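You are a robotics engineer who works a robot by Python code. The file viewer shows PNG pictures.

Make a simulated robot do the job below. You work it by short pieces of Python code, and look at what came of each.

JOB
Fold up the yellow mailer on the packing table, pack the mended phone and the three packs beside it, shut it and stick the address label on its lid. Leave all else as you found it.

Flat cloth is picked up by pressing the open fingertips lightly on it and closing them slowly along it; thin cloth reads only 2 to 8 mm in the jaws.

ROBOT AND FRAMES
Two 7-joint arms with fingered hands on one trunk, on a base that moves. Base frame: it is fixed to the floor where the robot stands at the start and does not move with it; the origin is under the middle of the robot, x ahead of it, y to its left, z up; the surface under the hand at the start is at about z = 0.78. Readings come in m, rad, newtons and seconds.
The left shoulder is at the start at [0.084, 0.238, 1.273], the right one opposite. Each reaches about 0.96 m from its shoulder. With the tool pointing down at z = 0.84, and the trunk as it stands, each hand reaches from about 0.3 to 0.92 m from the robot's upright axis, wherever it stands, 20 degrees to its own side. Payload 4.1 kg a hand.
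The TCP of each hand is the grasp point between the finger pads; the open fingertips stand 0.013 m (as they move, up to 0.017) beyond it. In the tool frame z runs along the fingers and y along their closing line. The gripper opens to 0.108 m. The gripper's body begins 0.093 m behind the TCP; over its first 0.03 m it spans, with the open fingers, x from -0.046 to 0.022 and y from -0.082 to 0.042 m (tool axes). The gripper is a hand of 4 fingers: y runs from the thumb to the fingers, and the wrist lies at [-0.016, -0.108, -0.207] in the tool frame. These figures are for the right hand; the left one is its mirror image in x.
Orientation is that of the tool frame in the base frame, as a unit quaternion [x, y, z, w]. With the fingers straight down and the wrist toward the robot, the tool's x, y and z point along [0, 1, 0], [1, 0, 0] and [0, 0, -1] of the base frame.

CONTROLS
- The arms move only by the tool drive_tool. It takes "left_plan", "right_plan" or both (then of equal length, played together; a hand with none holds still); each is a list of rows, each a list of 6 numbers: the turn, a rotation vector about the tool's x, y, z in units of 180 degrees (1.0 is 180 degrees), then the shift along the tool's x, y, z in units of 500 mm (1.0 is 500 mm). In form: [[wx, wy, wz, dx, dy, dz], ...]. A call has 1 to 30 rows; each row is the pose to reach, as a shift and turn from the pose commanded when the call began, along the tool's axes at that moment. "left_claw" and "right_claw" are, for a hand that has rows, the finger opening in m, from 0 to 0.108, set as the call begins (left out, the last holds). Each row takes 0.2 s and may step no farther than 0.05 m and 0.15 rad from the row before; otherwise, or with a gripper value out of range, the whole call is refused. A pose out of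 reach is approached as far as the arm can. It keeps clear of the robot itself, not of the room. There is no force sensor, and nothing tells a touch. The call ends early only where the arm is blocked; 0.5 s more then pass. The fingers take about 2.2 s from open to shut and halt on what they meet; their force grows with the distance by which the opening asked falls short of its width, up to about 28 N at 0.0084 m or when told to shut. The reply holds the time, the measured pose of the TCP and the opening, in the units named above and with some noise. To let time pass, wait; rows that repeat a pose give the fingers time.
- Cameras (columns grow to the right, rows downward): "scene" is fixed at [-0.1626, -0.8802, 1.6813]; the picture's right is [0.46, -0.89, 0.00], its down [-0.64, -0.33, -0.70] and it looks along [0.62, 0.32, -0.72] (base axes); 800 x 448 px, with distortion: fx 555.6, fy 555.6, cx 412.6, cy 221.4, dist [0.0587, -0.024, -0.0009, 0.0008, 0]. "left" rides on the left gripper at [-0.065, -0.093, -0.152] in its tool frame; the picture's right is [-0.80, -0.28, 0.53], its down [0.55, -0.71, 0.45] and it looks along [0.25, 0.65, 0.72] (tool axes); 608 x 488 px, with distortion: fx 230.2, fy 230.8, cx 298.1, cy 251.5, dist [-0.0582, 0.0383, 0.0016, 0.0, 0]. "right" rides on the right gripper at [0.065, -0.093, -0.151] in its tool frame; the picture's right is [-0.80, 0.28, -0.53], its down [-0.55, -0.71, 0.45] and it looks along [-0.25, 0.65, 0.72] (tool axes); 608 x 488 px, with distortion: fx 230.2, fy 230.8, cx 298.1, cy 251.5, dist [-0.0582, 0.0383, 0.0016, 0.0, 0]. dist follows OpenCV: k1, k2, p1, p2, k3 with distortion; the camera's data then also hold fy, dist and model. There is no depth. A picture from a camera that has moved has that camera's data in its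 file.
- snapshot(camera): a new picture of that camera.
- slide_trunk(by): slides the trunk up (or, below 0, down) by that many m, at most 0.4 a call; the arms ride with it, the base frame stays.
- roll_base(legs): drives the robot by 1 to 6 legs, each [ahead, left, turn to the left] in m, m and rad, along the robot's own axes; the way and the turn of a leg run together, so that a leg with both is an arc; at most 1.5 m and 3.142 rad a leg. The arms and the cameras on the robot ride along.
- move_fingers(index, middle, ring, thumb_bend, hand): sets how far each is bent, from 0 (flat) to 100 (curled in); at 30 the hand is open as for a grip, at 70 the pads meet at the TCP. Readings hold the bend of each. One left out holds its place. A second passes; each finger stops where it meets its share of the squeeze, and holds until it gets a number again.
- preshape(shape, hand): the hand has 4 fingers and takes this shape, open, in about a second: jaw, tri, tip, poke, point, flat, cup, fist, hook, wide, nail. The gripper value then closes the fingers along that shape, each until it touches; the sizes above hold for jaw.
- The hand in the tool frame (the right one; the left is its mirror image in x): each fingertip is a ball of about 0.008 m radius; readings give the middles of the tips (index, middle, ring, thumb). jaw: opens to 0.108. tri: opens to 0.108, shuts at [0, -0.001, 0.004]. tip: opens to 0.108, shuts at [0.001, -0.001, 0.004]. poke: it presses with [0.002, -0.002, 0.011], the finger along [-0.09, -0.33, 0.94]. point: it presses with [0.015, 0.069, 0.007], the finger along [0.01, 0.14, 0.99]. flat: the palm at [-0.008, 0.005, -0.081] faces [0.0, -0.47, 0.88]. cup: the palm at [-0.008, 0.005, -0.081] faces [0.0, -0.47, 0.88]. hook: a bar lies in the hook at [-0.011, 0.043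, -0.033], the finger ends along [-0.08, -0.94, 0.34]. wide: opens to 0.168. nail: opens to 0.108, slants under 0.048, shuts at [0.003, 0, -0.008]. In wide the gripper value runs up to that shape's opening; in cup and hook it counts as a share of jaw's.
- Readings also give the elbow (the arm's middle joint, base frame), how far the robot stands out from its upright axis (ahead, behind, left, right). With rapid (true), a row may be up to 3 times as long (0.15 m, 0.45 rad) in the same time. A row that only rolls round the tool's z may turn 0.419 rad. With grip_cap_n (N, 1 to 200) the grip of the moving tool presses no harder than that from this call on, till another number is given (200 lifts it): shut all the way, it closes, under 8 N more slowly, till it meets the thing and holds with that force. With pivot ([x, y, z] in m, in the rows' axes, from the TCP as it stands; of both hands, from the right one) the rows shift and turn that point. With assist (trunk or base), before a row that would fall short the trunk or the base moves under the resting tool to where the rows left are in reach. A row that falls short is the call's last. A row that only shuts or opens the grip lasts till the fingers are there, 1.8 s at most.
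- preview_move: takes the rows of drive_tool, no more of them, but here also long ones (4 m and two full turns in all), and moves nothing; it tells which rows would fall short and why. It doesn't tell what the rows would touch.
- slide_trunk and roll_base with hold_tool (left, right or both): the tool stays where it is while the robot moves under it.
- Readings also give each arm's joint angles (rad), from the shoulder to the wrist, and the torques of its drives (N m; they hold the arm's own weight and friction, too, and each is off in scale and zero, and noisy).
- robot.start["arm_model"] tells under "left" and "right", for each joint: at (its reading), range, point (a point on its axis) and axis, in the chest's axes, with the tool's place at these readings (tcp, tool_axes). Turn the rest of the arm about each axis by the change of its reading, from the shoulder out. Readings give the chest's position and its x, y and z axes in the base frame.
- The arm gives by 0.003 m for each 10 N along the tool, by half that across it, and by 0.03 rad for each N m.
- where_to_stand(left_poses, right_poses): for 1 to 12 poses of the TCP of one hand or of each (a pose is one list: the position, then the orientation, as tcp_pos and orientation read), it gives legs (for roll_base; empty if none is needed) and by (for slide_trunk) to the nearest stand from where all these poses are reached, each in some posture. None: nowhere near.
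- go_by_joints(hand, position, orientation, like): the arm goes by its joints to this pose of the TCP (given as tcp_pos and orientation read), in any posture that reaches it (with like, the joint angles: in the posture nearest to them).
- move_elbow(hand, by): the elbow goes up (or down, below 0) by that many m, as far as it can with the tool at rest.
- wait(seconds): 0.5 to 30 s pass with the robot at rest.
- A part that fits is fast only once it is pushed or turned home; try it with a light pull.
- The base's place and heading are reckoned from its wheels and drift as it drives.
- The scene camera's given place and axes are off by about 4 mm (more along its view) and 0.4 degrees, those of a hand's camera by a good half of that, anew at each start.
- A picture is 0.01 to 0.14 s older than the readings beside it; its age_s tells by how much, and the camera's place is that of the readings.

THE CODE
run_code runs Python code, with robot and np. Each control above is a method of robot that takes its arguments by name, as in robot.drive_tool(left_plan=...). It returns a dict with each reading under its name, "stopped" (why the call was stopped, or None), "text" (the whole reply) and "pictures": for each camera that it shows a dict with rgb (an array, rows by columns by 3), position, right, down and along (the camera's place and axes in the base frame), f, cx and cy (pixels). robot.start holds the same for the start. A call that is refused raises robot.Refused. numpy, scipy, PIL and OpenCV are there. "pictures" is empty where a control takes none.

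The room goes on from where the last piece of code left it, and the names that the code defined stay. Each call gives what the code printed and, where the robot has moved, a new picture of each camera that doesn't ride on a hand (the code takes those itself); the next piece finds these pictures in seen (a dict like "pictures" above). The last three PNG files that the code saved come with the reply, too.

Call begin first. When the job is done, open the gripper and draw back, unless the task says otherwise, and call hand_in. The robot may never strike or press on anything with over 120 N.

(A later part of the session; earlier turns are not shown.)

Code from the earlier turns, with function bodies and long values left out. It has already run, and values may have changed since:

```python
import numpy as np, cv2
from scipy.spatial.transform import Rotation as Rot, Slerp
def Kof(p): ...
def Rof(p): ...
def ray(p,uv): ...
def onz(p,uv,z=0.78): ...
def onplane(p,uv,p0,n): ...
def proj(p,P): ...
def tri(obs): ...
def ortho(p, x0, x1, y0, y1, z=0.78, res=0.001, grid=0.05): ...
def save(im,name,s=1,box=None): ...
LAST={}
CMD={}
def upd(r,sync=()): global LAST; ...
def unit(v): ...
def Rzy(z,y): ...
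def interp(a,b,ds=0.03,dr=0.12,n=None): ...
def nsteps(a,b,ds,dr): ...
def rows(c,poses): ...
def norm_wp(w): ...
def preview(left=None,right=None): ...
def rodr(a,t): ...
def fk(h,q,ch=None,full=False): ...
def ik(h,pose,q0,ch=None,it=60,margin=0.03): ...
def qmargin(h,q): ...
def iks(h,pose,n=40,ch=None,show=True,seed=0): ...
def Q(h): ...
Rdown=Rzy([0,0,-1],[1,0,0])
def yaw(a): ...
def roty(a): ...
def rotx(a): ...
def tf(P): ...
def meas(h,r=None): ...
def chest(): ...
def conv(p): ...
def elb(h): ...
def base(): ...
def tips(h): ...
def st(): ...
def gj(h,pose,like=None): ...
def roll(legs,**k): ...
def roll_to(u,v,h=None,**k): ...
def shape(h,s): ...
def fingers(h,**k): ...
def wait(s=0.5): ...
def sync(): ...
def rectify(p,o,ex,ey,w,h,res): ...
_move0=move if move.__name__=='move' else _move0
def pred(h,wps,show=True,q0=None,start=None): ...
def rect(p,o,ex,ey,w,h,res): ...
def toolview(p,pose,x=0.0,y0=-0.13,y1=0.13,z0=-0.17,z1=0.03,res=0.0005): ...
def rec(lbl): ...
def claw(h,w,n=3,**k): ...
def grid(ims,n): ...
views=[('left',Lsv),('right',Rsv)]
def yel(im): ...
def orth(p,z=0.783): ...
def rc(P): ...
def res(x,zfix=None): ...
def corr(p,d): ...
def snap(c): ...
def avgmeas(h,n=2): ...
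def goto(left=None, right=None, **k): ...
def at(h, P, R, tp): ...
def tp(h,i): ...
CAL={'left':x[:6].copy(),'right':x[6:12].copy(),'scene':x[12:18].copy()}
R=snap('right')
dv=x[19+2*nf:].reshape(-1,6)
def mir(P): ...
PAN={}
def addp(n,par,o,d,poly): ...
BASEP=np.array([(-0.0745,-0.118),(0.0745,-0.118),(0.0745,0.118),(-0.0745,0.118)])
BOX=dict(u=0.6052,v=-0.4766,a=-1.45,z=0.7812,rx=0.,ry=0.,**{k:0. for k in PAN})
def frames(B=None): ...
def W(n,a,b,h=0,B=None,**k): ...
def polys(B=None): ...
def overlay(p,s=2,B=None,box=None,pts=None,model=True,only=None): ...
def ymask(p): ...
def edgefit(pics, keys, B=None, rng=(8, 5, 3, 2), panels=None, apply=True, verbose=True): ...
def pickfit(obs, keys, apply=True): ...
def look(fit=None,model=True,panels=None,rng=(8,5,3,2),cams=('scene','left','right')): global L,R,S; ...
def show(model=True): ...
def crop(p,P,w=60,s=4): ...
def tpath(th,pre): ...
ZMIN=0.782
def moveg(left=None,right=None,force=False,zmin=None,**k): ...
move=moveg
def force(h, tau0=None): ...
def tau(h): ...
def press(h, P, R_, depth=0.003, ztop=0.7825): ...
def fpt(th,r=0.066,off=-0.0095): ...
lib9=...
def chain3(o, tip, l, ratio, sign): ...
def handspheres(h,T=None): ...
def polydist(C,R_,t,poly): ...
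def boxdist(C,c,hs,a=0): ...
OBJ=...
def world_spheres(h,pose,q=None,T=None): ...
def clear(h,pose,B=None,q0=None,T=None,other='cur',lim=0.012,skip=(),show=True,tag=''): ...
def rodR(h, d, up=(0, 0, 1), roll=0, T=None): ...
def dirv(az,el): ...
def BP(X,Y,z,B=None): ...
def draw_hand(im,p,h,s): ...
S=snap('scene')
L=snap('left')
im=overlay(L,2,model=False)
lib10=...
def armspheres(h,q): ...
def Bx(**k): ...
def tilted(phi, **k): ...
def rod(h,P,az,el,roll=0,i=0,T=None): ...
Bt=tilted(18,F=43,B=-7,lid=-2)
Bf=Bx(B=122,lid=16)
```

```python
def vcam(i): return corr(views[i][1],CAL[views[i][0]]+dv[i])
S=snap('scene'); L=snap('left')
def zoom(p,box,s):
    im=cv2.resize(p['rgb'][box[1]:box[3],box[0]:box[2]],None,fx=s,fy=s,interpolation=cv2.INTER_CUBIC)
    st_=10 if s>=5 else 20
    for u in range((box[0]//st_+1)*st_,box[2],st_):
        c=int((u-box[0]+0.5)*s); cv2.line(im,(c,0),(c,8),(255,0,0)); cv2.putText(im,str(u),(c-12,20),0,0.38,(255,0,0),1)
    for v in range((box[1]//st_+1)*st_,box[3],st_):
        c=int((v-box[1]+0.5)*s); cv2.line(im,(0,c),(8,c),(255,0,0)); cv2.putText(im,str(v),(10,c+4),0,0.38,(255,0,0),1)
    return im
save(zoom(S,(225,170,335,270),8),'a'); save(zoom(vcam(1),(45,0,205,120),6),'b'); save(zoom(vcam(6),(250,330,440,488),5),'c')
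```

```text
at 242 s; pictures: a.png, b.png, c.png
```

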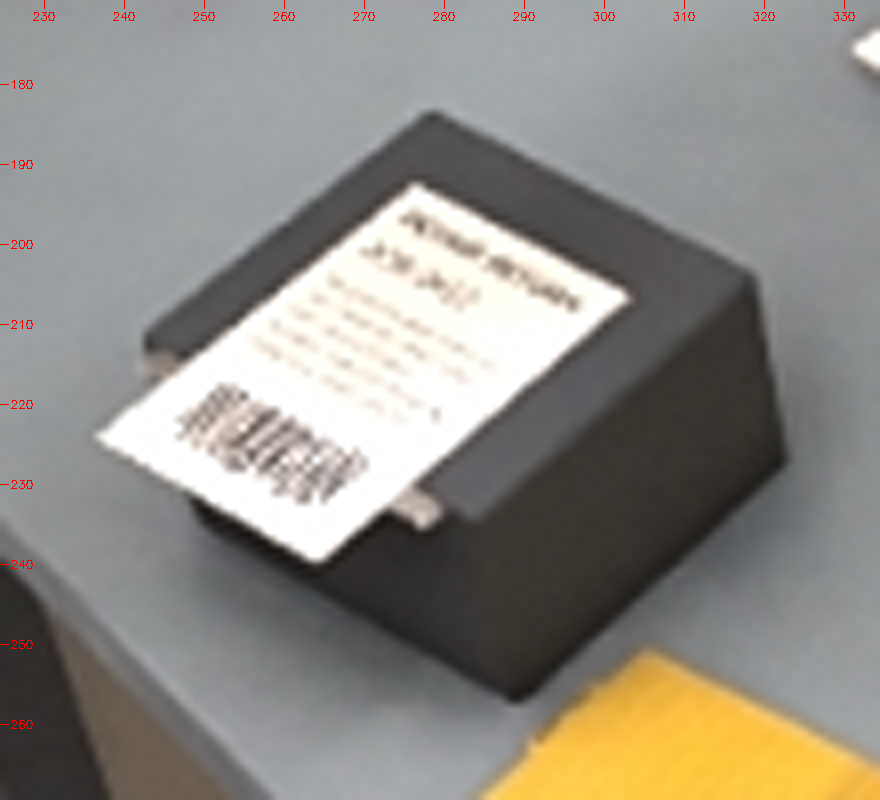

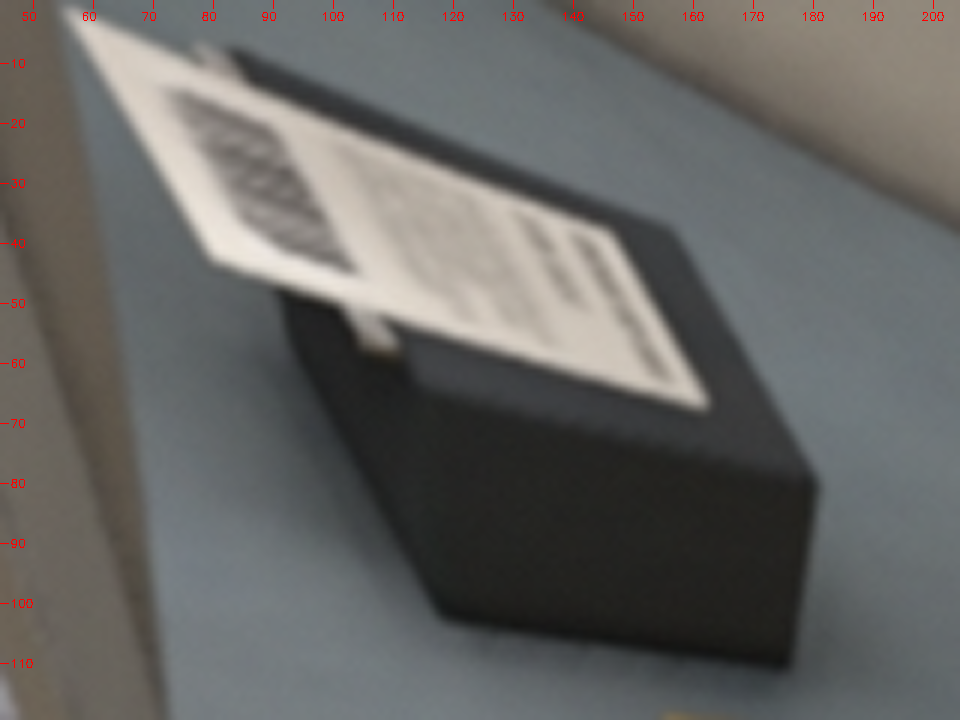

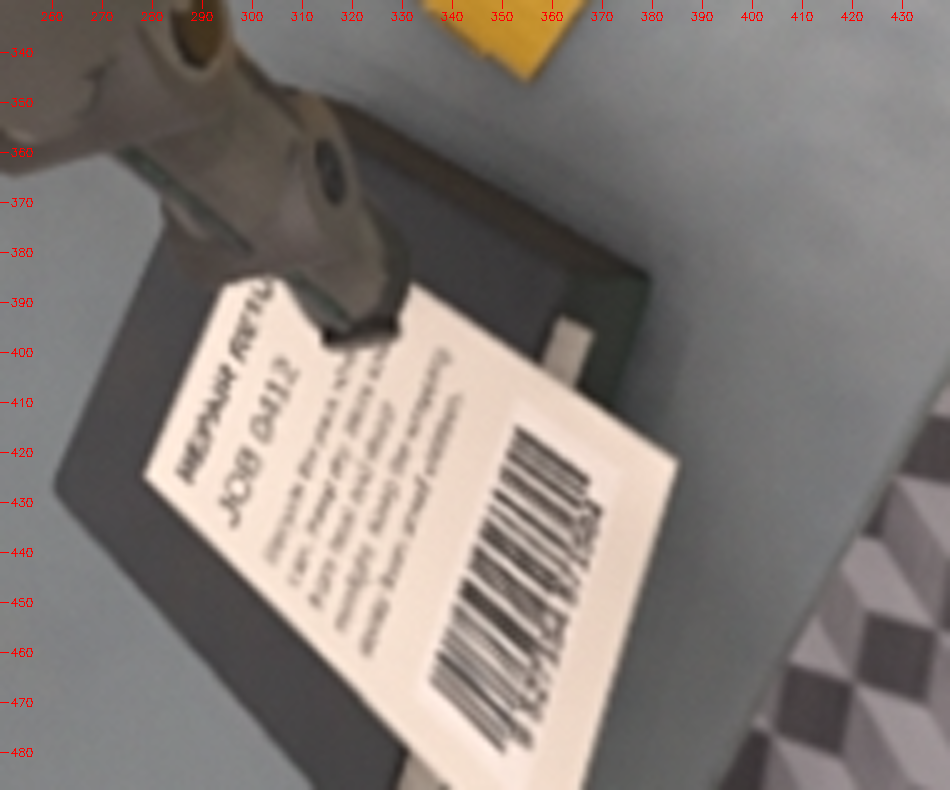

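```python
def zp(box,s,x,y): return (box[0]+x/s-0.5,box[1]+y/s-0.5)
A=lambda x,y:(S,zp((225,170),8,x,y)); Bb=lambda x,y:(vcam(1),zp((45,0),6,x,y)); Cc=lambda x,y:(vcam(6),zp((250,330),5,x,y))
pts={'lab_farL':[A(415,182),Bb(612,230),Cc(142,474)],'lab_farR':[A(633,298),Bb(712,410)],'lab_nearR':[A(318,564),Bb(212,262),Cc(682,462)],'lab_nearL':[A(94,437),Bb(58,5)],
 'top_farL':[A(432,110),Bb(672,226),Cc(50,487)],'top_farR':[A(755,275),Bb(818,478)],'top_nearR':[A(478,522),Bb(418,390)],'bot_nearR':[A(517,703),Bb(443,620),Cc(652,275)],'bot_farR':[A(788,460),Bb(792,668)]}
LAB={}
for k,o in pts.items(): LAB[k]=tri(o)[0]; print(k,LAB[k],np.round(tri(o)[1],4))
```

```text
lab_farL [ 0.5478 -0.0634  0.8555] [0.0007 0.0002 0.0006]
lab_farR [ 0.5618 -0.1397  0.8546] [0. 0.]
lab_nearR [ 0.4489 -0.1602  0.8534] [0.0004 0.0003 0.0002]
lab_nearL [ 0.4343 -0.0819  0.8523] [0.0003 0.0003]
top_farL [ 0.5693 -0.0392  0.853 ] [0.0003 0.0005 0.0008]
top_farR [ 0.5903 -0.1548  0.8538] [0.0001 0.0001]
top_nearR [ 0.4859 -0.174   0.8501] [0.0011 0.0011]
bot_nearR [ 0.486  -0.1745  0.7815] [0.0011 0.0005 0.0006]
bot_farR [ 0.5918 -0.1537  0.7811] [0.0001 0.0001]
at 242 s; pictures: none, as the robot has not moved
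```

```python
OBJ['disp']=((0.5275,-0.1065,0.817),(0.0535,0.0585,0.038),10.5)
OBJ['label']=((0.498,-0.111,0.854),(0.058,0.04,0.001),10.0)
Bt=tilted(20,F=43,B=-7,lid=-2)
for az,el,X in ((-70,30,0.225),(-78,28,0.225),(-85,28,0.225),(-78,32,0.225)):
    lp=rod('left',BP(X,0.135,0.803),az,el); clear('left',lp,Bt,lim=0.03,other=None,tag=str((az,el)))
Tflat=np.array(LAST['left_fingertips'])*[-1,1,1]
Tjaw=np.array([[0.009, 0.0611, 0.0039], [-0.0111, 0.0623, 0.0044], [-0.028, 0.0626, 0.0004], [-0.0071, -0.0608, 0.0021]])
Tjaw0=np.array([[0.0087, 0.0058, 0.005], [-0.0107, 0.005, 0.004], [-0.0269, 0.0048, -0.0005], [0.0013, -0.009, 0.0007]])
Tpoke=np.array([[0.0029, 0.0013, 0.003], [-0.0089, -0.0035, -0.046], [-0.0276, -0.0083, -0.0531], [0.0061, -0.0006, -0.04]])
for az,el in ((25,40),(45,40),(35,45),(15,45)):
    rp=rod('right',BP(-0.025,0.04,0.7905),az,el,T=Tflat); clear('right',rp,Bf,T=Tflat,lim=0.03,other=None,tag='flat'+str((az,el)))
for az,pt in ((20,-10),(40,-10),(20,0),(40,0),(20,-20)):
    rp=at('right',BP(-0.03,0.04,0.7905),yaw(az)*roty(pt)*Rdown,Tjaw0[0]); clear('right',rp,Bf,T=Tjaw0,lim=0.03,other=None,tag='jaw0'+str((az,pt)))
```

```text
(-70, 30) left ik 0.000 marg 0.81 elb [ 0.33 -0.02  1.09] | table-thumbD 8, disp-cam 9, label-cam 11, DL-indexP 14
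(-78, 28) left ik 0.011 marg 0.56 elb [ 0.34 -0.08  1.06] | table-thumbM 5, disp-cam 6, DL-indexP 18, label-cam 25
(-85, 28) left ik 0.039 marg 0.64 elb [ 0.34 -0.07  1.06] | table-thumbM 5, DL-indexP 19, glass-thumbM 22, disp-cam 28
(-78, 32) left ik 0.001 marg 0.33 elb [ 0.37 -0.11  1.1 ] | table-thumbD 9, DL-indexP 13, disp-cam 20
flat(25, 40) right ik 0.000 marg 0.46 elb [-0.01 -0.69  0.89] | F-thumbD -8, base-middleD -3, table-middleD -1
flat(45, 40) right ik 0.000 marg 0.46 elb [ 0.03 -0.76  0.9 ] | F-thumbP -15, base-middleD -3, table-middleD -1, T-j6 22
flat(35, 45) right ik 0.000 marg 0.43 elb [ 0.03 -0.74  0.9 ] | F-thumbM -12, base-middleD -4, table-middleD -2, T-j6 18
flat(15, 45) right ik 0.000 marg 0.47 elb [ 0.01 -0.68  0.88] | F-thumbD -10, base-middleD -4, table-middleD -2
jaw0(20, -10) right ik 0.000 marg 0.48 elb [ 0.05 -0.65  0.88] | lid-palm -14, T-j6 -12, base-indexD 0, table-indexD 2, F-thumbM 13
jaw0(40, -10) right ik 0.000 marg 0.56 elb [ 0.08 -0.71  0.89] | T-j6 -35, lid-palm -17, base-indexD 0, table-indexD 2, F-thumbM 18, B-ringP 19
jaw0(20, 0) right ik 0.000 marg 0.55 elb [ 0.1  -0.68  0.9 ] | T-wrist -44, lid-palm -18, base-indexD 0, table-indexD 2, F-thumbM 19, B-ringP 21
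jaw0(40, 0) right ik 0.000 marg 0.59 elb [ 0.13 -0.72  0.91] | T-j6 -43, lid-wrist -29, base-indexD 0, table-indexD 2, B-ringP 10, F-thumbM 24
jaw0(20, -20) right ik 0.000 marg 0.39 elb [-0.   -0.62  0.88] | lid-middleP -2, base-thumbD -1, table-thumbD 1, F-thumbP 5, T-palm 25
at 242 s; pictures: none, as the robot has not moved
```

```python
Tl=np.array(LAST['left_fingertips'])
for az,el,ro in ((-70,28,20),(-70,28,-20),(-72,26,-30),(-68,30,-30),(-75,28,-25)):
    Rl=rodR('left',dirv(az,el),roll=ro); low=Rl.apply(Tl)[:,2].min()-Rl.apply(Tl[0])[2]
    lp=rod('left',BP(0.215,0.135,0.80-low),az,el,ro); clear('left',lp,Bt,lim=0.04,other=None,tag=str((az,el,ro,round(low,3))))
```

```text
(-70, 28, 20, np.float64(-0.008)) left ik 0.000 marg 0.83 elb [ 0.32 -0.    1.08] | disp-cam -10, label-cam -2, DL-indexP 10, table-thumbD 12, glass-thumbM 40
(-70, 28, -20, np.float64(-0.013)) left ik 0.000 marg 0.76 elb [0.32 0.01 1.09] | DL-indexP 7, table-ringD 12, disp-wrist 22, label-cam 32, glass-ringP 39
(-72, 26, -30, np.float64(-0.02)) left ik 0.000 marg 0.69 elb [ 0.32 -0.    1.09] | DL-indexP 3, table-ringD 12, disp-wrist 23, glass-ringP 37
(-68, 30, -30, np.float64(-0.019)) left ik 0.000 marg 0.79 elb [0.31 0.03 1.1 ] | DL-indexP -1, table-ringD 12, disp-wrist 21, lid-indexM 40
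(-75, 28, -25, np.float64(-0.016)) left ik 0.000 marg 0.70 elb [ 0.34 -0.02  1.09] | DL-indexP 5, table-ringD 12, disp-wrist 37, glass-ringP 39
at 242 s; pictures: none, as the robot has not moved
```

```python
lib11=r'''
def moveg(left=None,right=None,force=False,zmin=None,**k):
    for h,w in (('left',left),('right',right)):
        if w is None: continue
        r=pred(h,w,show=False)
        bad=r['e']>0.008 or (h=='left' and r['out']>0.16) or (h=='right' and r['out']<-0.96)
        T=np.array(LAST[h+'_fingertips']); q=Q(h); cur=CMD[h]
        for wp in norm_wp(w):
            p,R_=wp
            P=p+R_.apply(T); on=P[:,0]>0.405+0.028*(P[:,1]+0.47)
            if (P[on,2]<(zmin or ZMIN)).any(): print('tips low',P); bad=True; break
            for ps in interp(cur,wp,0.03,0.2):
                q,e=ik(h,ps,q,it=12,margin=0.0); C,rr,n=world_spheres(h,ps,q)
                for kk in ('table','disp','label','card','wallR','wallL','wallB'):
                    if kk not in OBJ: continue
                    d=boxdist(C,*OBJ[kk])-rr; i=d.argmin()
                    if d[i]<(-0.007 if kk=='table' else 0.003) and not bad: print('near',kk,n[i],round(d[i],4)); bad=True
            cur=wp
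        if bad:
            pred(h,w)
            if not force: raise RuntimeError('guard: '+h)
    ok=_move0(left=left,right=right,**k)
    if elb('left')[1]>0.15 or elb('right')[1]<-0.95: print('ELBOW NEAR WALL',elb('left'),elb('right'))
    if not ok: raise RuntimeError('stopped')
    return ok
move=moveg
def up(pose,dz=0,dx=0,dy=0): return (pose[0]+np.array([dx,dy,dz]),pose[1])
'''
open('lib11.py','w').write(lib11); exec(lib11)
az,el=40,22
def seesaw(Fa,phi):
    B=tilted(phi,F=Fa); return rod('right',W('F',0.078,0.04,B=B)+dirv(az,el)*0.012+[0,0,0.0095],az,el)
lpre=rod('left',BP(0.215,0.20,0.90),-74,28,-22)
goto(left=lpre,right=[up(seesaw(55,0),0.07),up(seesaw(55,0),0.01)])
t0=tau('right')
move(right=[seesaw(55,0),seesaw(49,0),seesaw(43,0),seesaw(43,5),seesaw(43,10)],ds=0.005,hold=2); print(force('right',t0))
B0=dict(BOX)
BOX.update(tilted(10,F=43,B=-5))
look(['u','v','a','z','ry','F','B'],rng=(12,8,5,3,2))
```

```text
left err mm [ 1.1 -0.   2. ] rot [-0.003 -0.002  0.   ] open 0.0
right err mm [ 0.3 -0.  -0.1] rot [ 0.004 -0.002  0.002] open 0.0446
right err mm [-1.7  0.2  2.1] rot [ 0.004 -0.002  0.002] open 0.0489
[ 0.2462 -0.0788  0.5739]
{'u': 0.5045, 'v': -0.4708, 'a': 11.1, 'z': 0.793, 'ry': -10.2, 'F': 51.7, 'B': -15.4} n 652 med 0.39
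at 250 s; pictures: scene, s.png, lr.png
```

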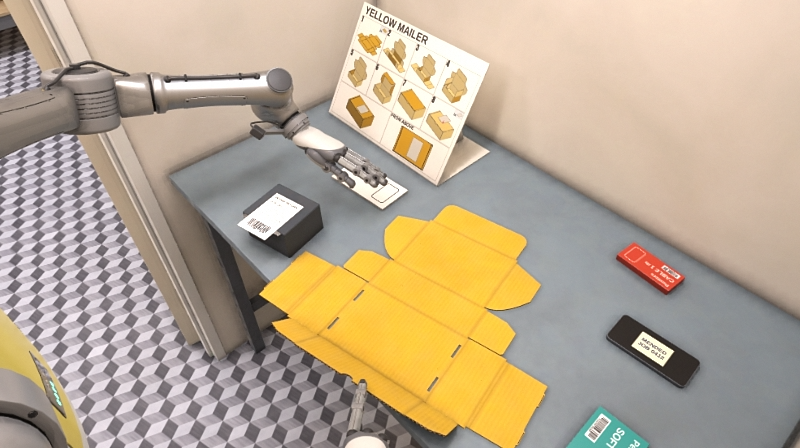

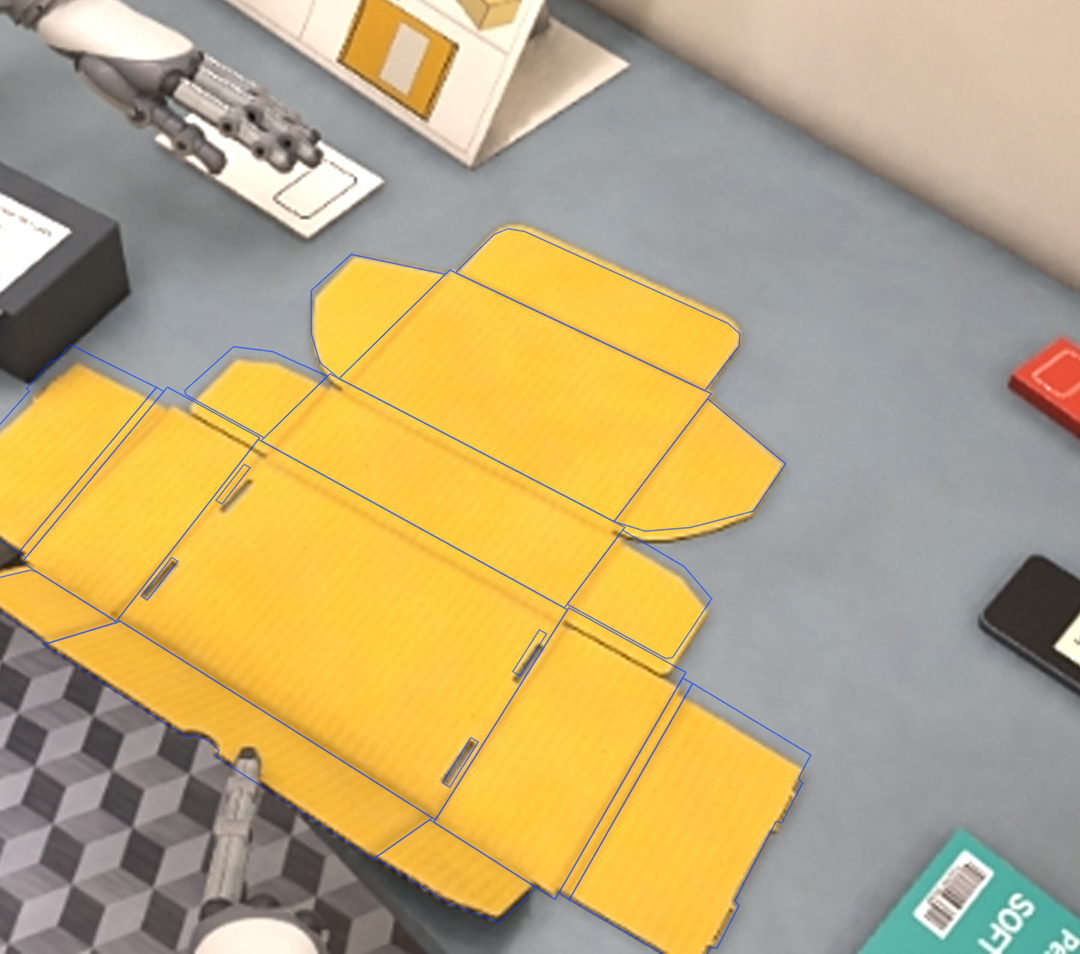

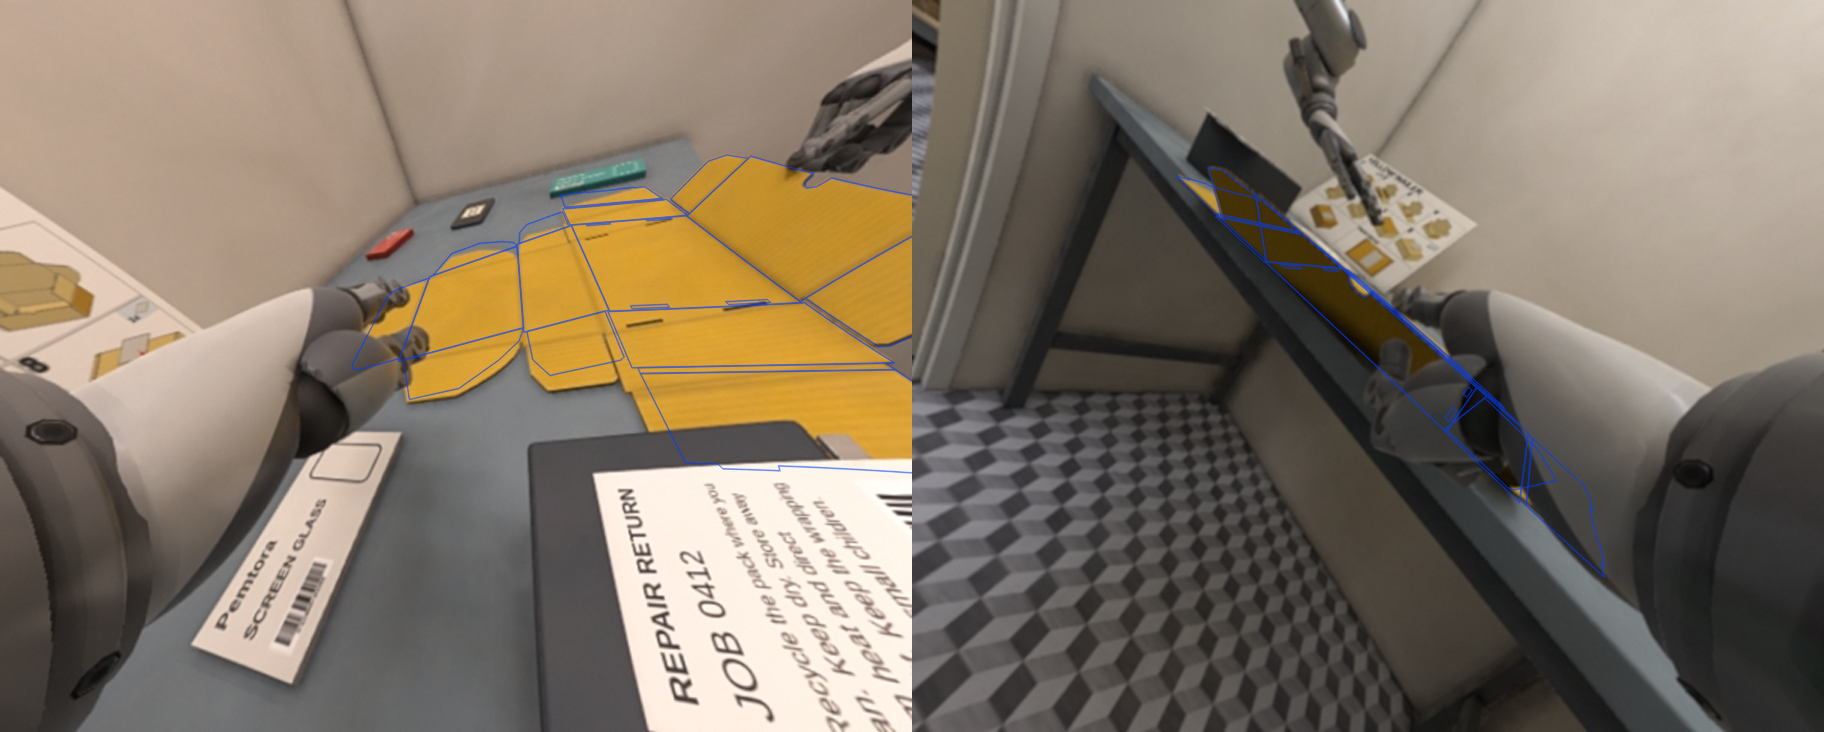

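```python
BOX.update(B0); ims=[]
for Fa in (25,12):
    move(right=[seesaw(Fa+8,0),seesaw(Fa,0)],ds=0.005,hold=2); print(force('right',t0))
    L=snap('left'); ims.append(overlay(L,1.5,B=Bx(F=Fa+6)))
save(np.hstack(ims),'lr')
```

```text
right err mm [-1.7  1.2  1.4] rot [ 0.007 -0.008  0.004] open 0.0467
[ 2.4617  1.5386 -0.7703]
right err mm [-0.4  0.4  0.6] rot [ 0.008 -0.006 -0.002] open 0.0472
[1.429  1.2934 2.1123]
at 254 s; pictures: scene, lr.png
```

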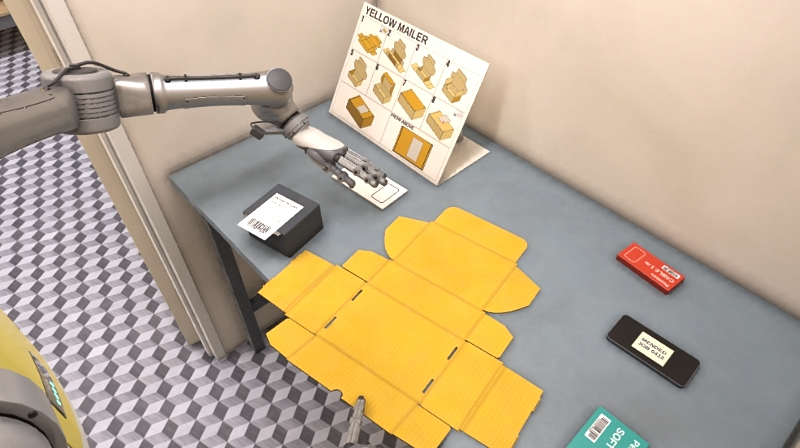

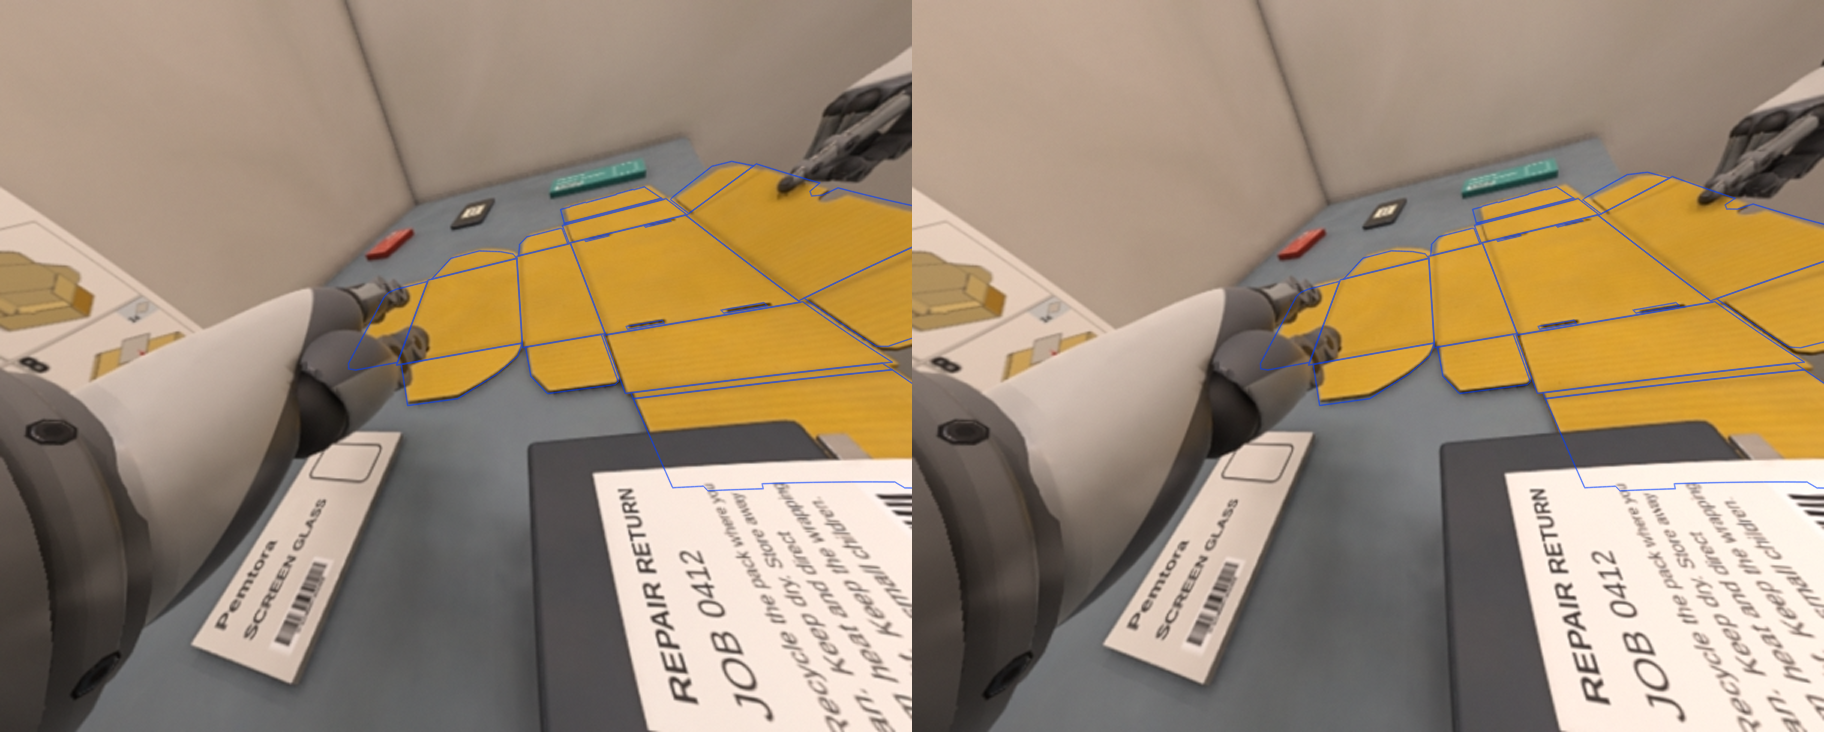

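```python
move(right=[up(CMD['right'],0.03,0.005),up(CMD['right'],0.09,0.0)],ds=0.012,quiet=True)
BOX['F']=42
look(['u','v','a','F'],rng=(12,8,5,3,2))
def swung(th,**k):
    B=Bx(**k); c=W('base',0.0745,0); B['ry']=th; B['B']=th
    c2=W('base',0.0745,0,B=B); B['u']+=c[0]-c2[0]; B['v']+=c[1]-c2[1]; B['z']+=c[2]-c2[2]; return B
Bs=swung(68,F=BOX['F']+4)
for az,el,Y in ((-70,55,0.04),(-80,55,0.04),(-60,60,0.04),(-80,65,0.04),(-90,60,0.04)):
    lp=rod('left',BP(0.125,Y,0.791),az,el,i=1); clear('left',lp,Bs,lim=0.04,other=None,tag=str((az,el)),skip=('table',))
```

```text
{'u': 0.5002, 'v': -0.4674, 'a': 9.5, 'F': 26.1} n 927 med 0.36
(-70, 55) left ik 0.000 marg 0.87 elb [ 0.37 -0.    1.19] | FL-j6 -10, B-middleD 1, lid-ringD 10, base-thumbD 14, SL-thumbM 15, BL-thumbD 29, ML-cam 30, IL-cam 30
(-80, 55) left ik 0.000 marg 0.99 elb [ 0.37 -0.01  1.17] | B-middleD 1, FL-j6 7, lid-ringD 9, base-indexD 20, SL-thumbM 26, BL-thumbD 27, IL-cam 31, ML-cam 33
(-60, 60) left ik 0.000 marg 0.81 elb [ 0.37 -0.01  1.19] | FL-cam -12, B-middleD 1, base-thumbM 6, SL-thumbM 11, lid-ringD 11, F-j6 26, BL-thumbD 39
(-80, 65) left ik 0.000 marg 0.95 elb [ 0.38 -0.04  1.2 ] | FL-cam -5, B-middleD 1, lid-ringD 10, base-indexD 21, F-j6 24, SL-thumbM 31, BL-thumbD 37
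(-90, 60) left ik 0.000 marg 1.05 elb [ 0.38 -0.04  1.17] | B-middleD 1, lid-ringD 9, base-indexD 22, FL-cam 26, BL-thumbD 30, SL-thumbD 38
at 256 s; pictures: scene, s.png, lr.png
```

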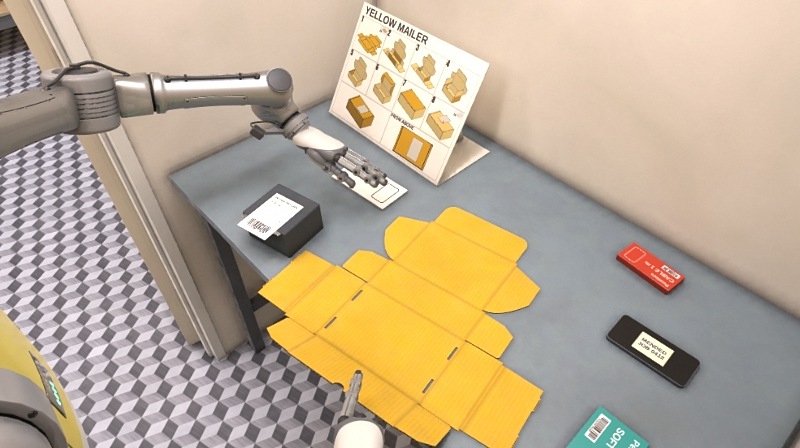

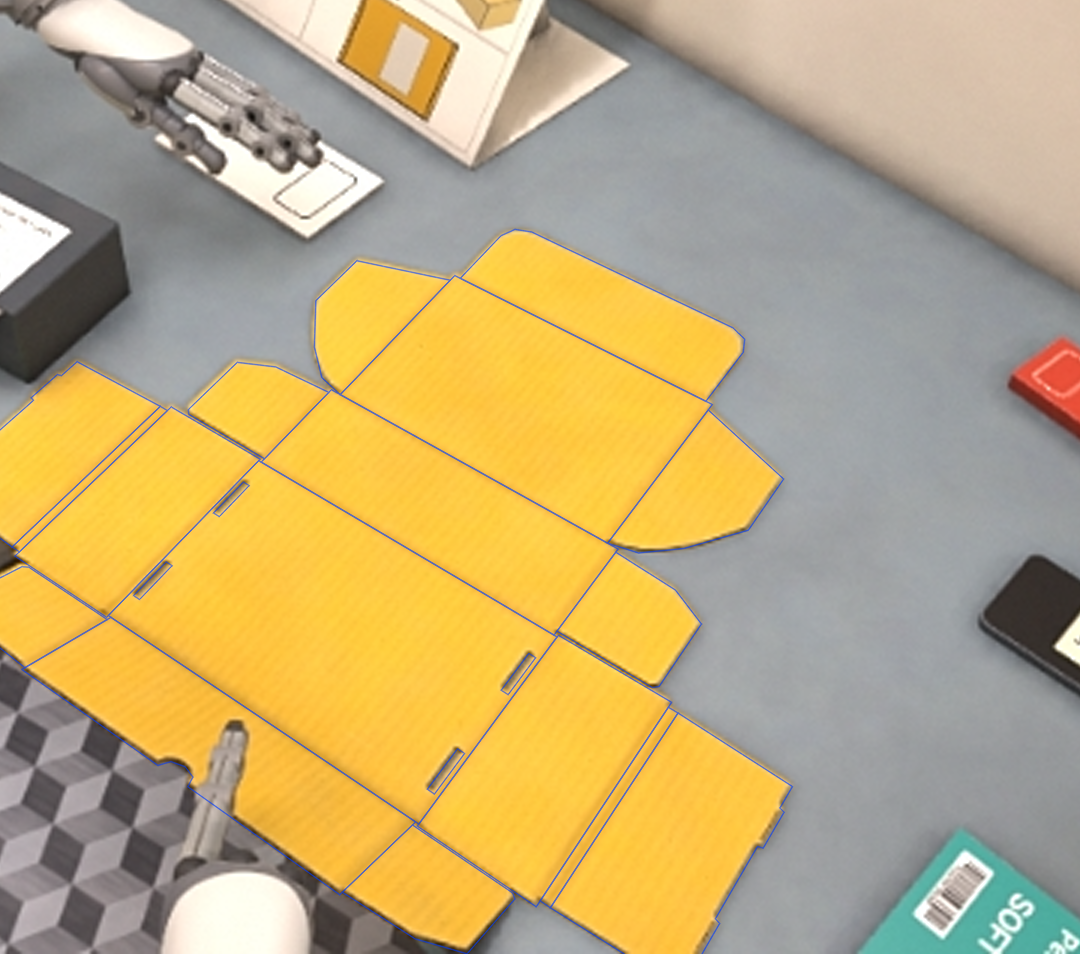

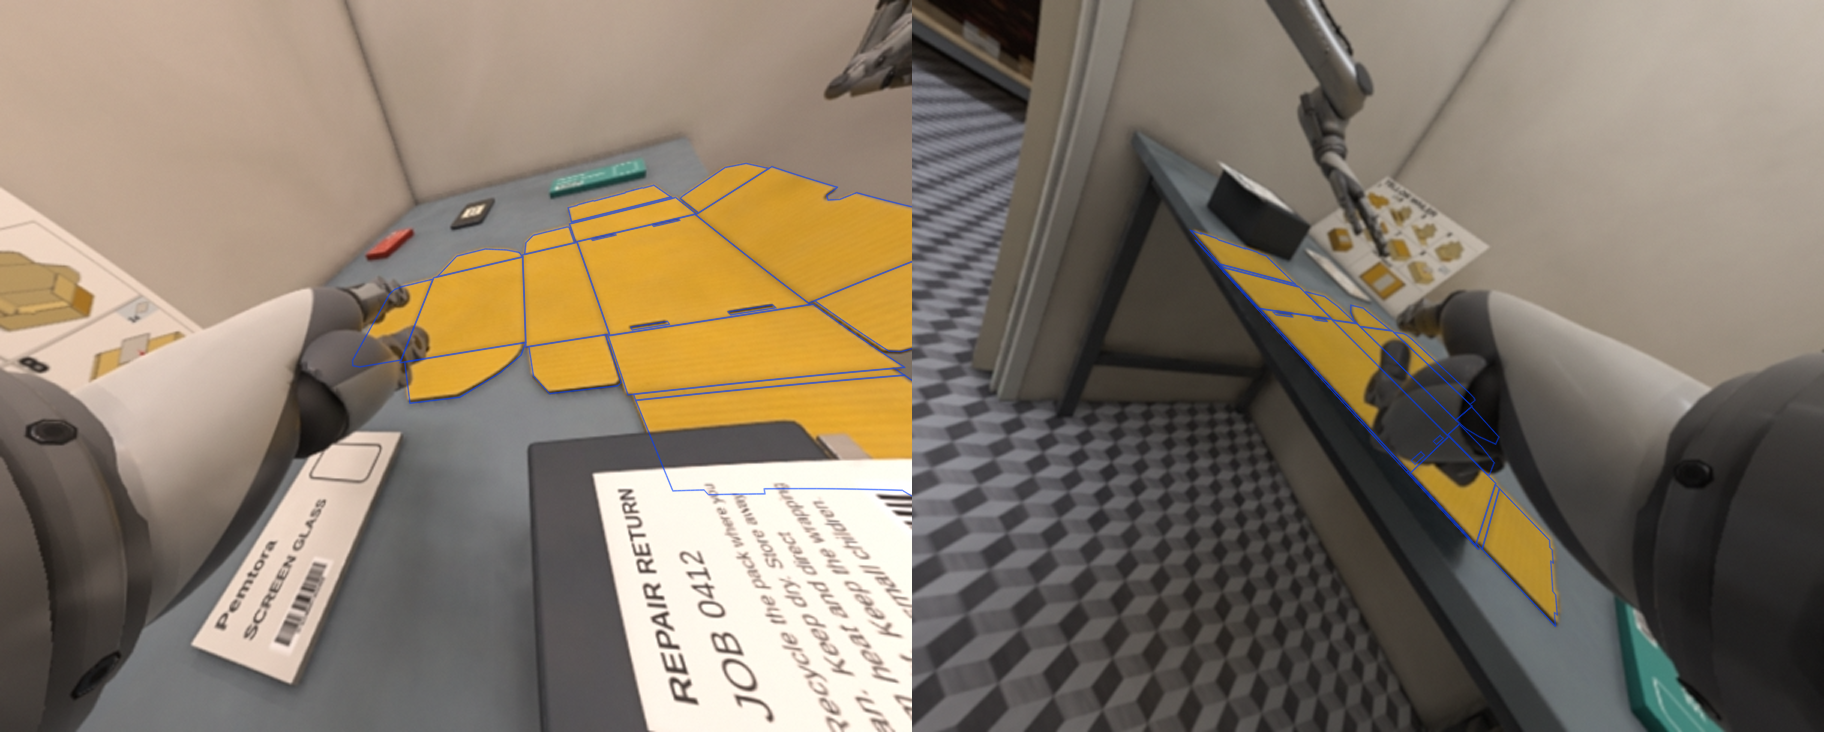

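```python
move(left=([0.56,-0.33,0.95],yaw(-70)*Rdown),quiet=True)
shape('left','jaw'); claw('left',0.108)
a=BOX['a']; Rl=yaw(a-90)*Rdown
move(left=(BP(0.028,0.0,0.86),Rl),quiet=True); press('left',BP(0.028,0.0,0),Rl,0.004)
Yp=-0.03
def fp(th,r=0.062,az=35,el=20): return rod('right',W('F',r,-Yp,-0.0095,F=th),az,el)
for th in (26,60,90,135): clear('right',fp(th),Bx(F=th),lim=0.02,tag=str(th))
clear('right',fp(18,0.10),lim=0.02);
```

```text
left press force [ 0.4 -0.7  6.8] tips z [0.7927 0.7923 0.7967 0.7939]
26 right ik 0.000 marg 0.38 elb [-0.15 -0.76  0.94] | F-indexM -4
60 right ik 0.000 marg 0.32 elb [-0.14 -0.76  0.93] | F-indexD 0
90 right ik 0.000 marg 0.33 elb [-0.11 -0.75  0.92] | F-indexD 0
135 right ik 0.000 marg 0.45 elb [-0.07 -0.74  0.9 ] | F-indexD 1, table-thumbM 16
 right ik 0.000 marg 0.32 elb [-0.19 -0.78  0.96] |
at 265 s; pictures: scene
```

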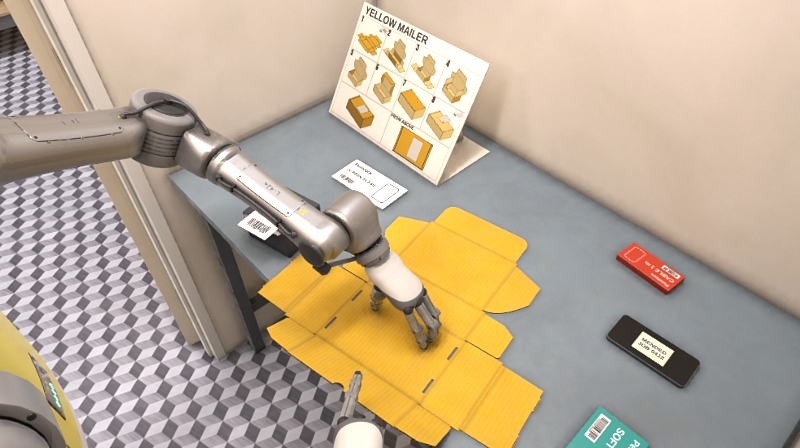

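```python
move(left=up(CMD['left'],-0.0015),quiet=True)
goto(right=[up(fp(18,0.11),0.05),fp(15,0.10)],quiet=True)
move(right=[fp(15,0.066)]+[fp(k,0.063,el=20+max(0,k-70)*0.25) for k in np.arange(25,126,10)],ds=0.008,hold=2)
BOX['F']=122
look(['u','v','a','F'],rng=(12,8,5,3,2)); save(np.hstack([overlay(L,1.5),overlay(R,1.5)]),'lr0')
move(right=[fp(k,0.063,el=20+max(0,k-70)*0.25) for k in np.arange(115,54,-10)],ds=0.008,hold=2,quiet=True)
move(right=up(CMD['right'],0.05,-0.03,-0.02),quiet=True)
BOX['F']=85
look(['F'],rng=(20,12,8,5,3,2))
```

```text
right err mm [ 0.6 -2.8  0.6] rot [ 0.007 -0.003  0.008] open 0.0436
{'u': 0.5036, 'v': -0.4654, 'a': 8.7, 'F': 121.2} n 630 med 0.41
{'F': 81.4} n 579 med 0.37
at 280 s; pictures: scene, lr0.png, s.png, lr.png
```

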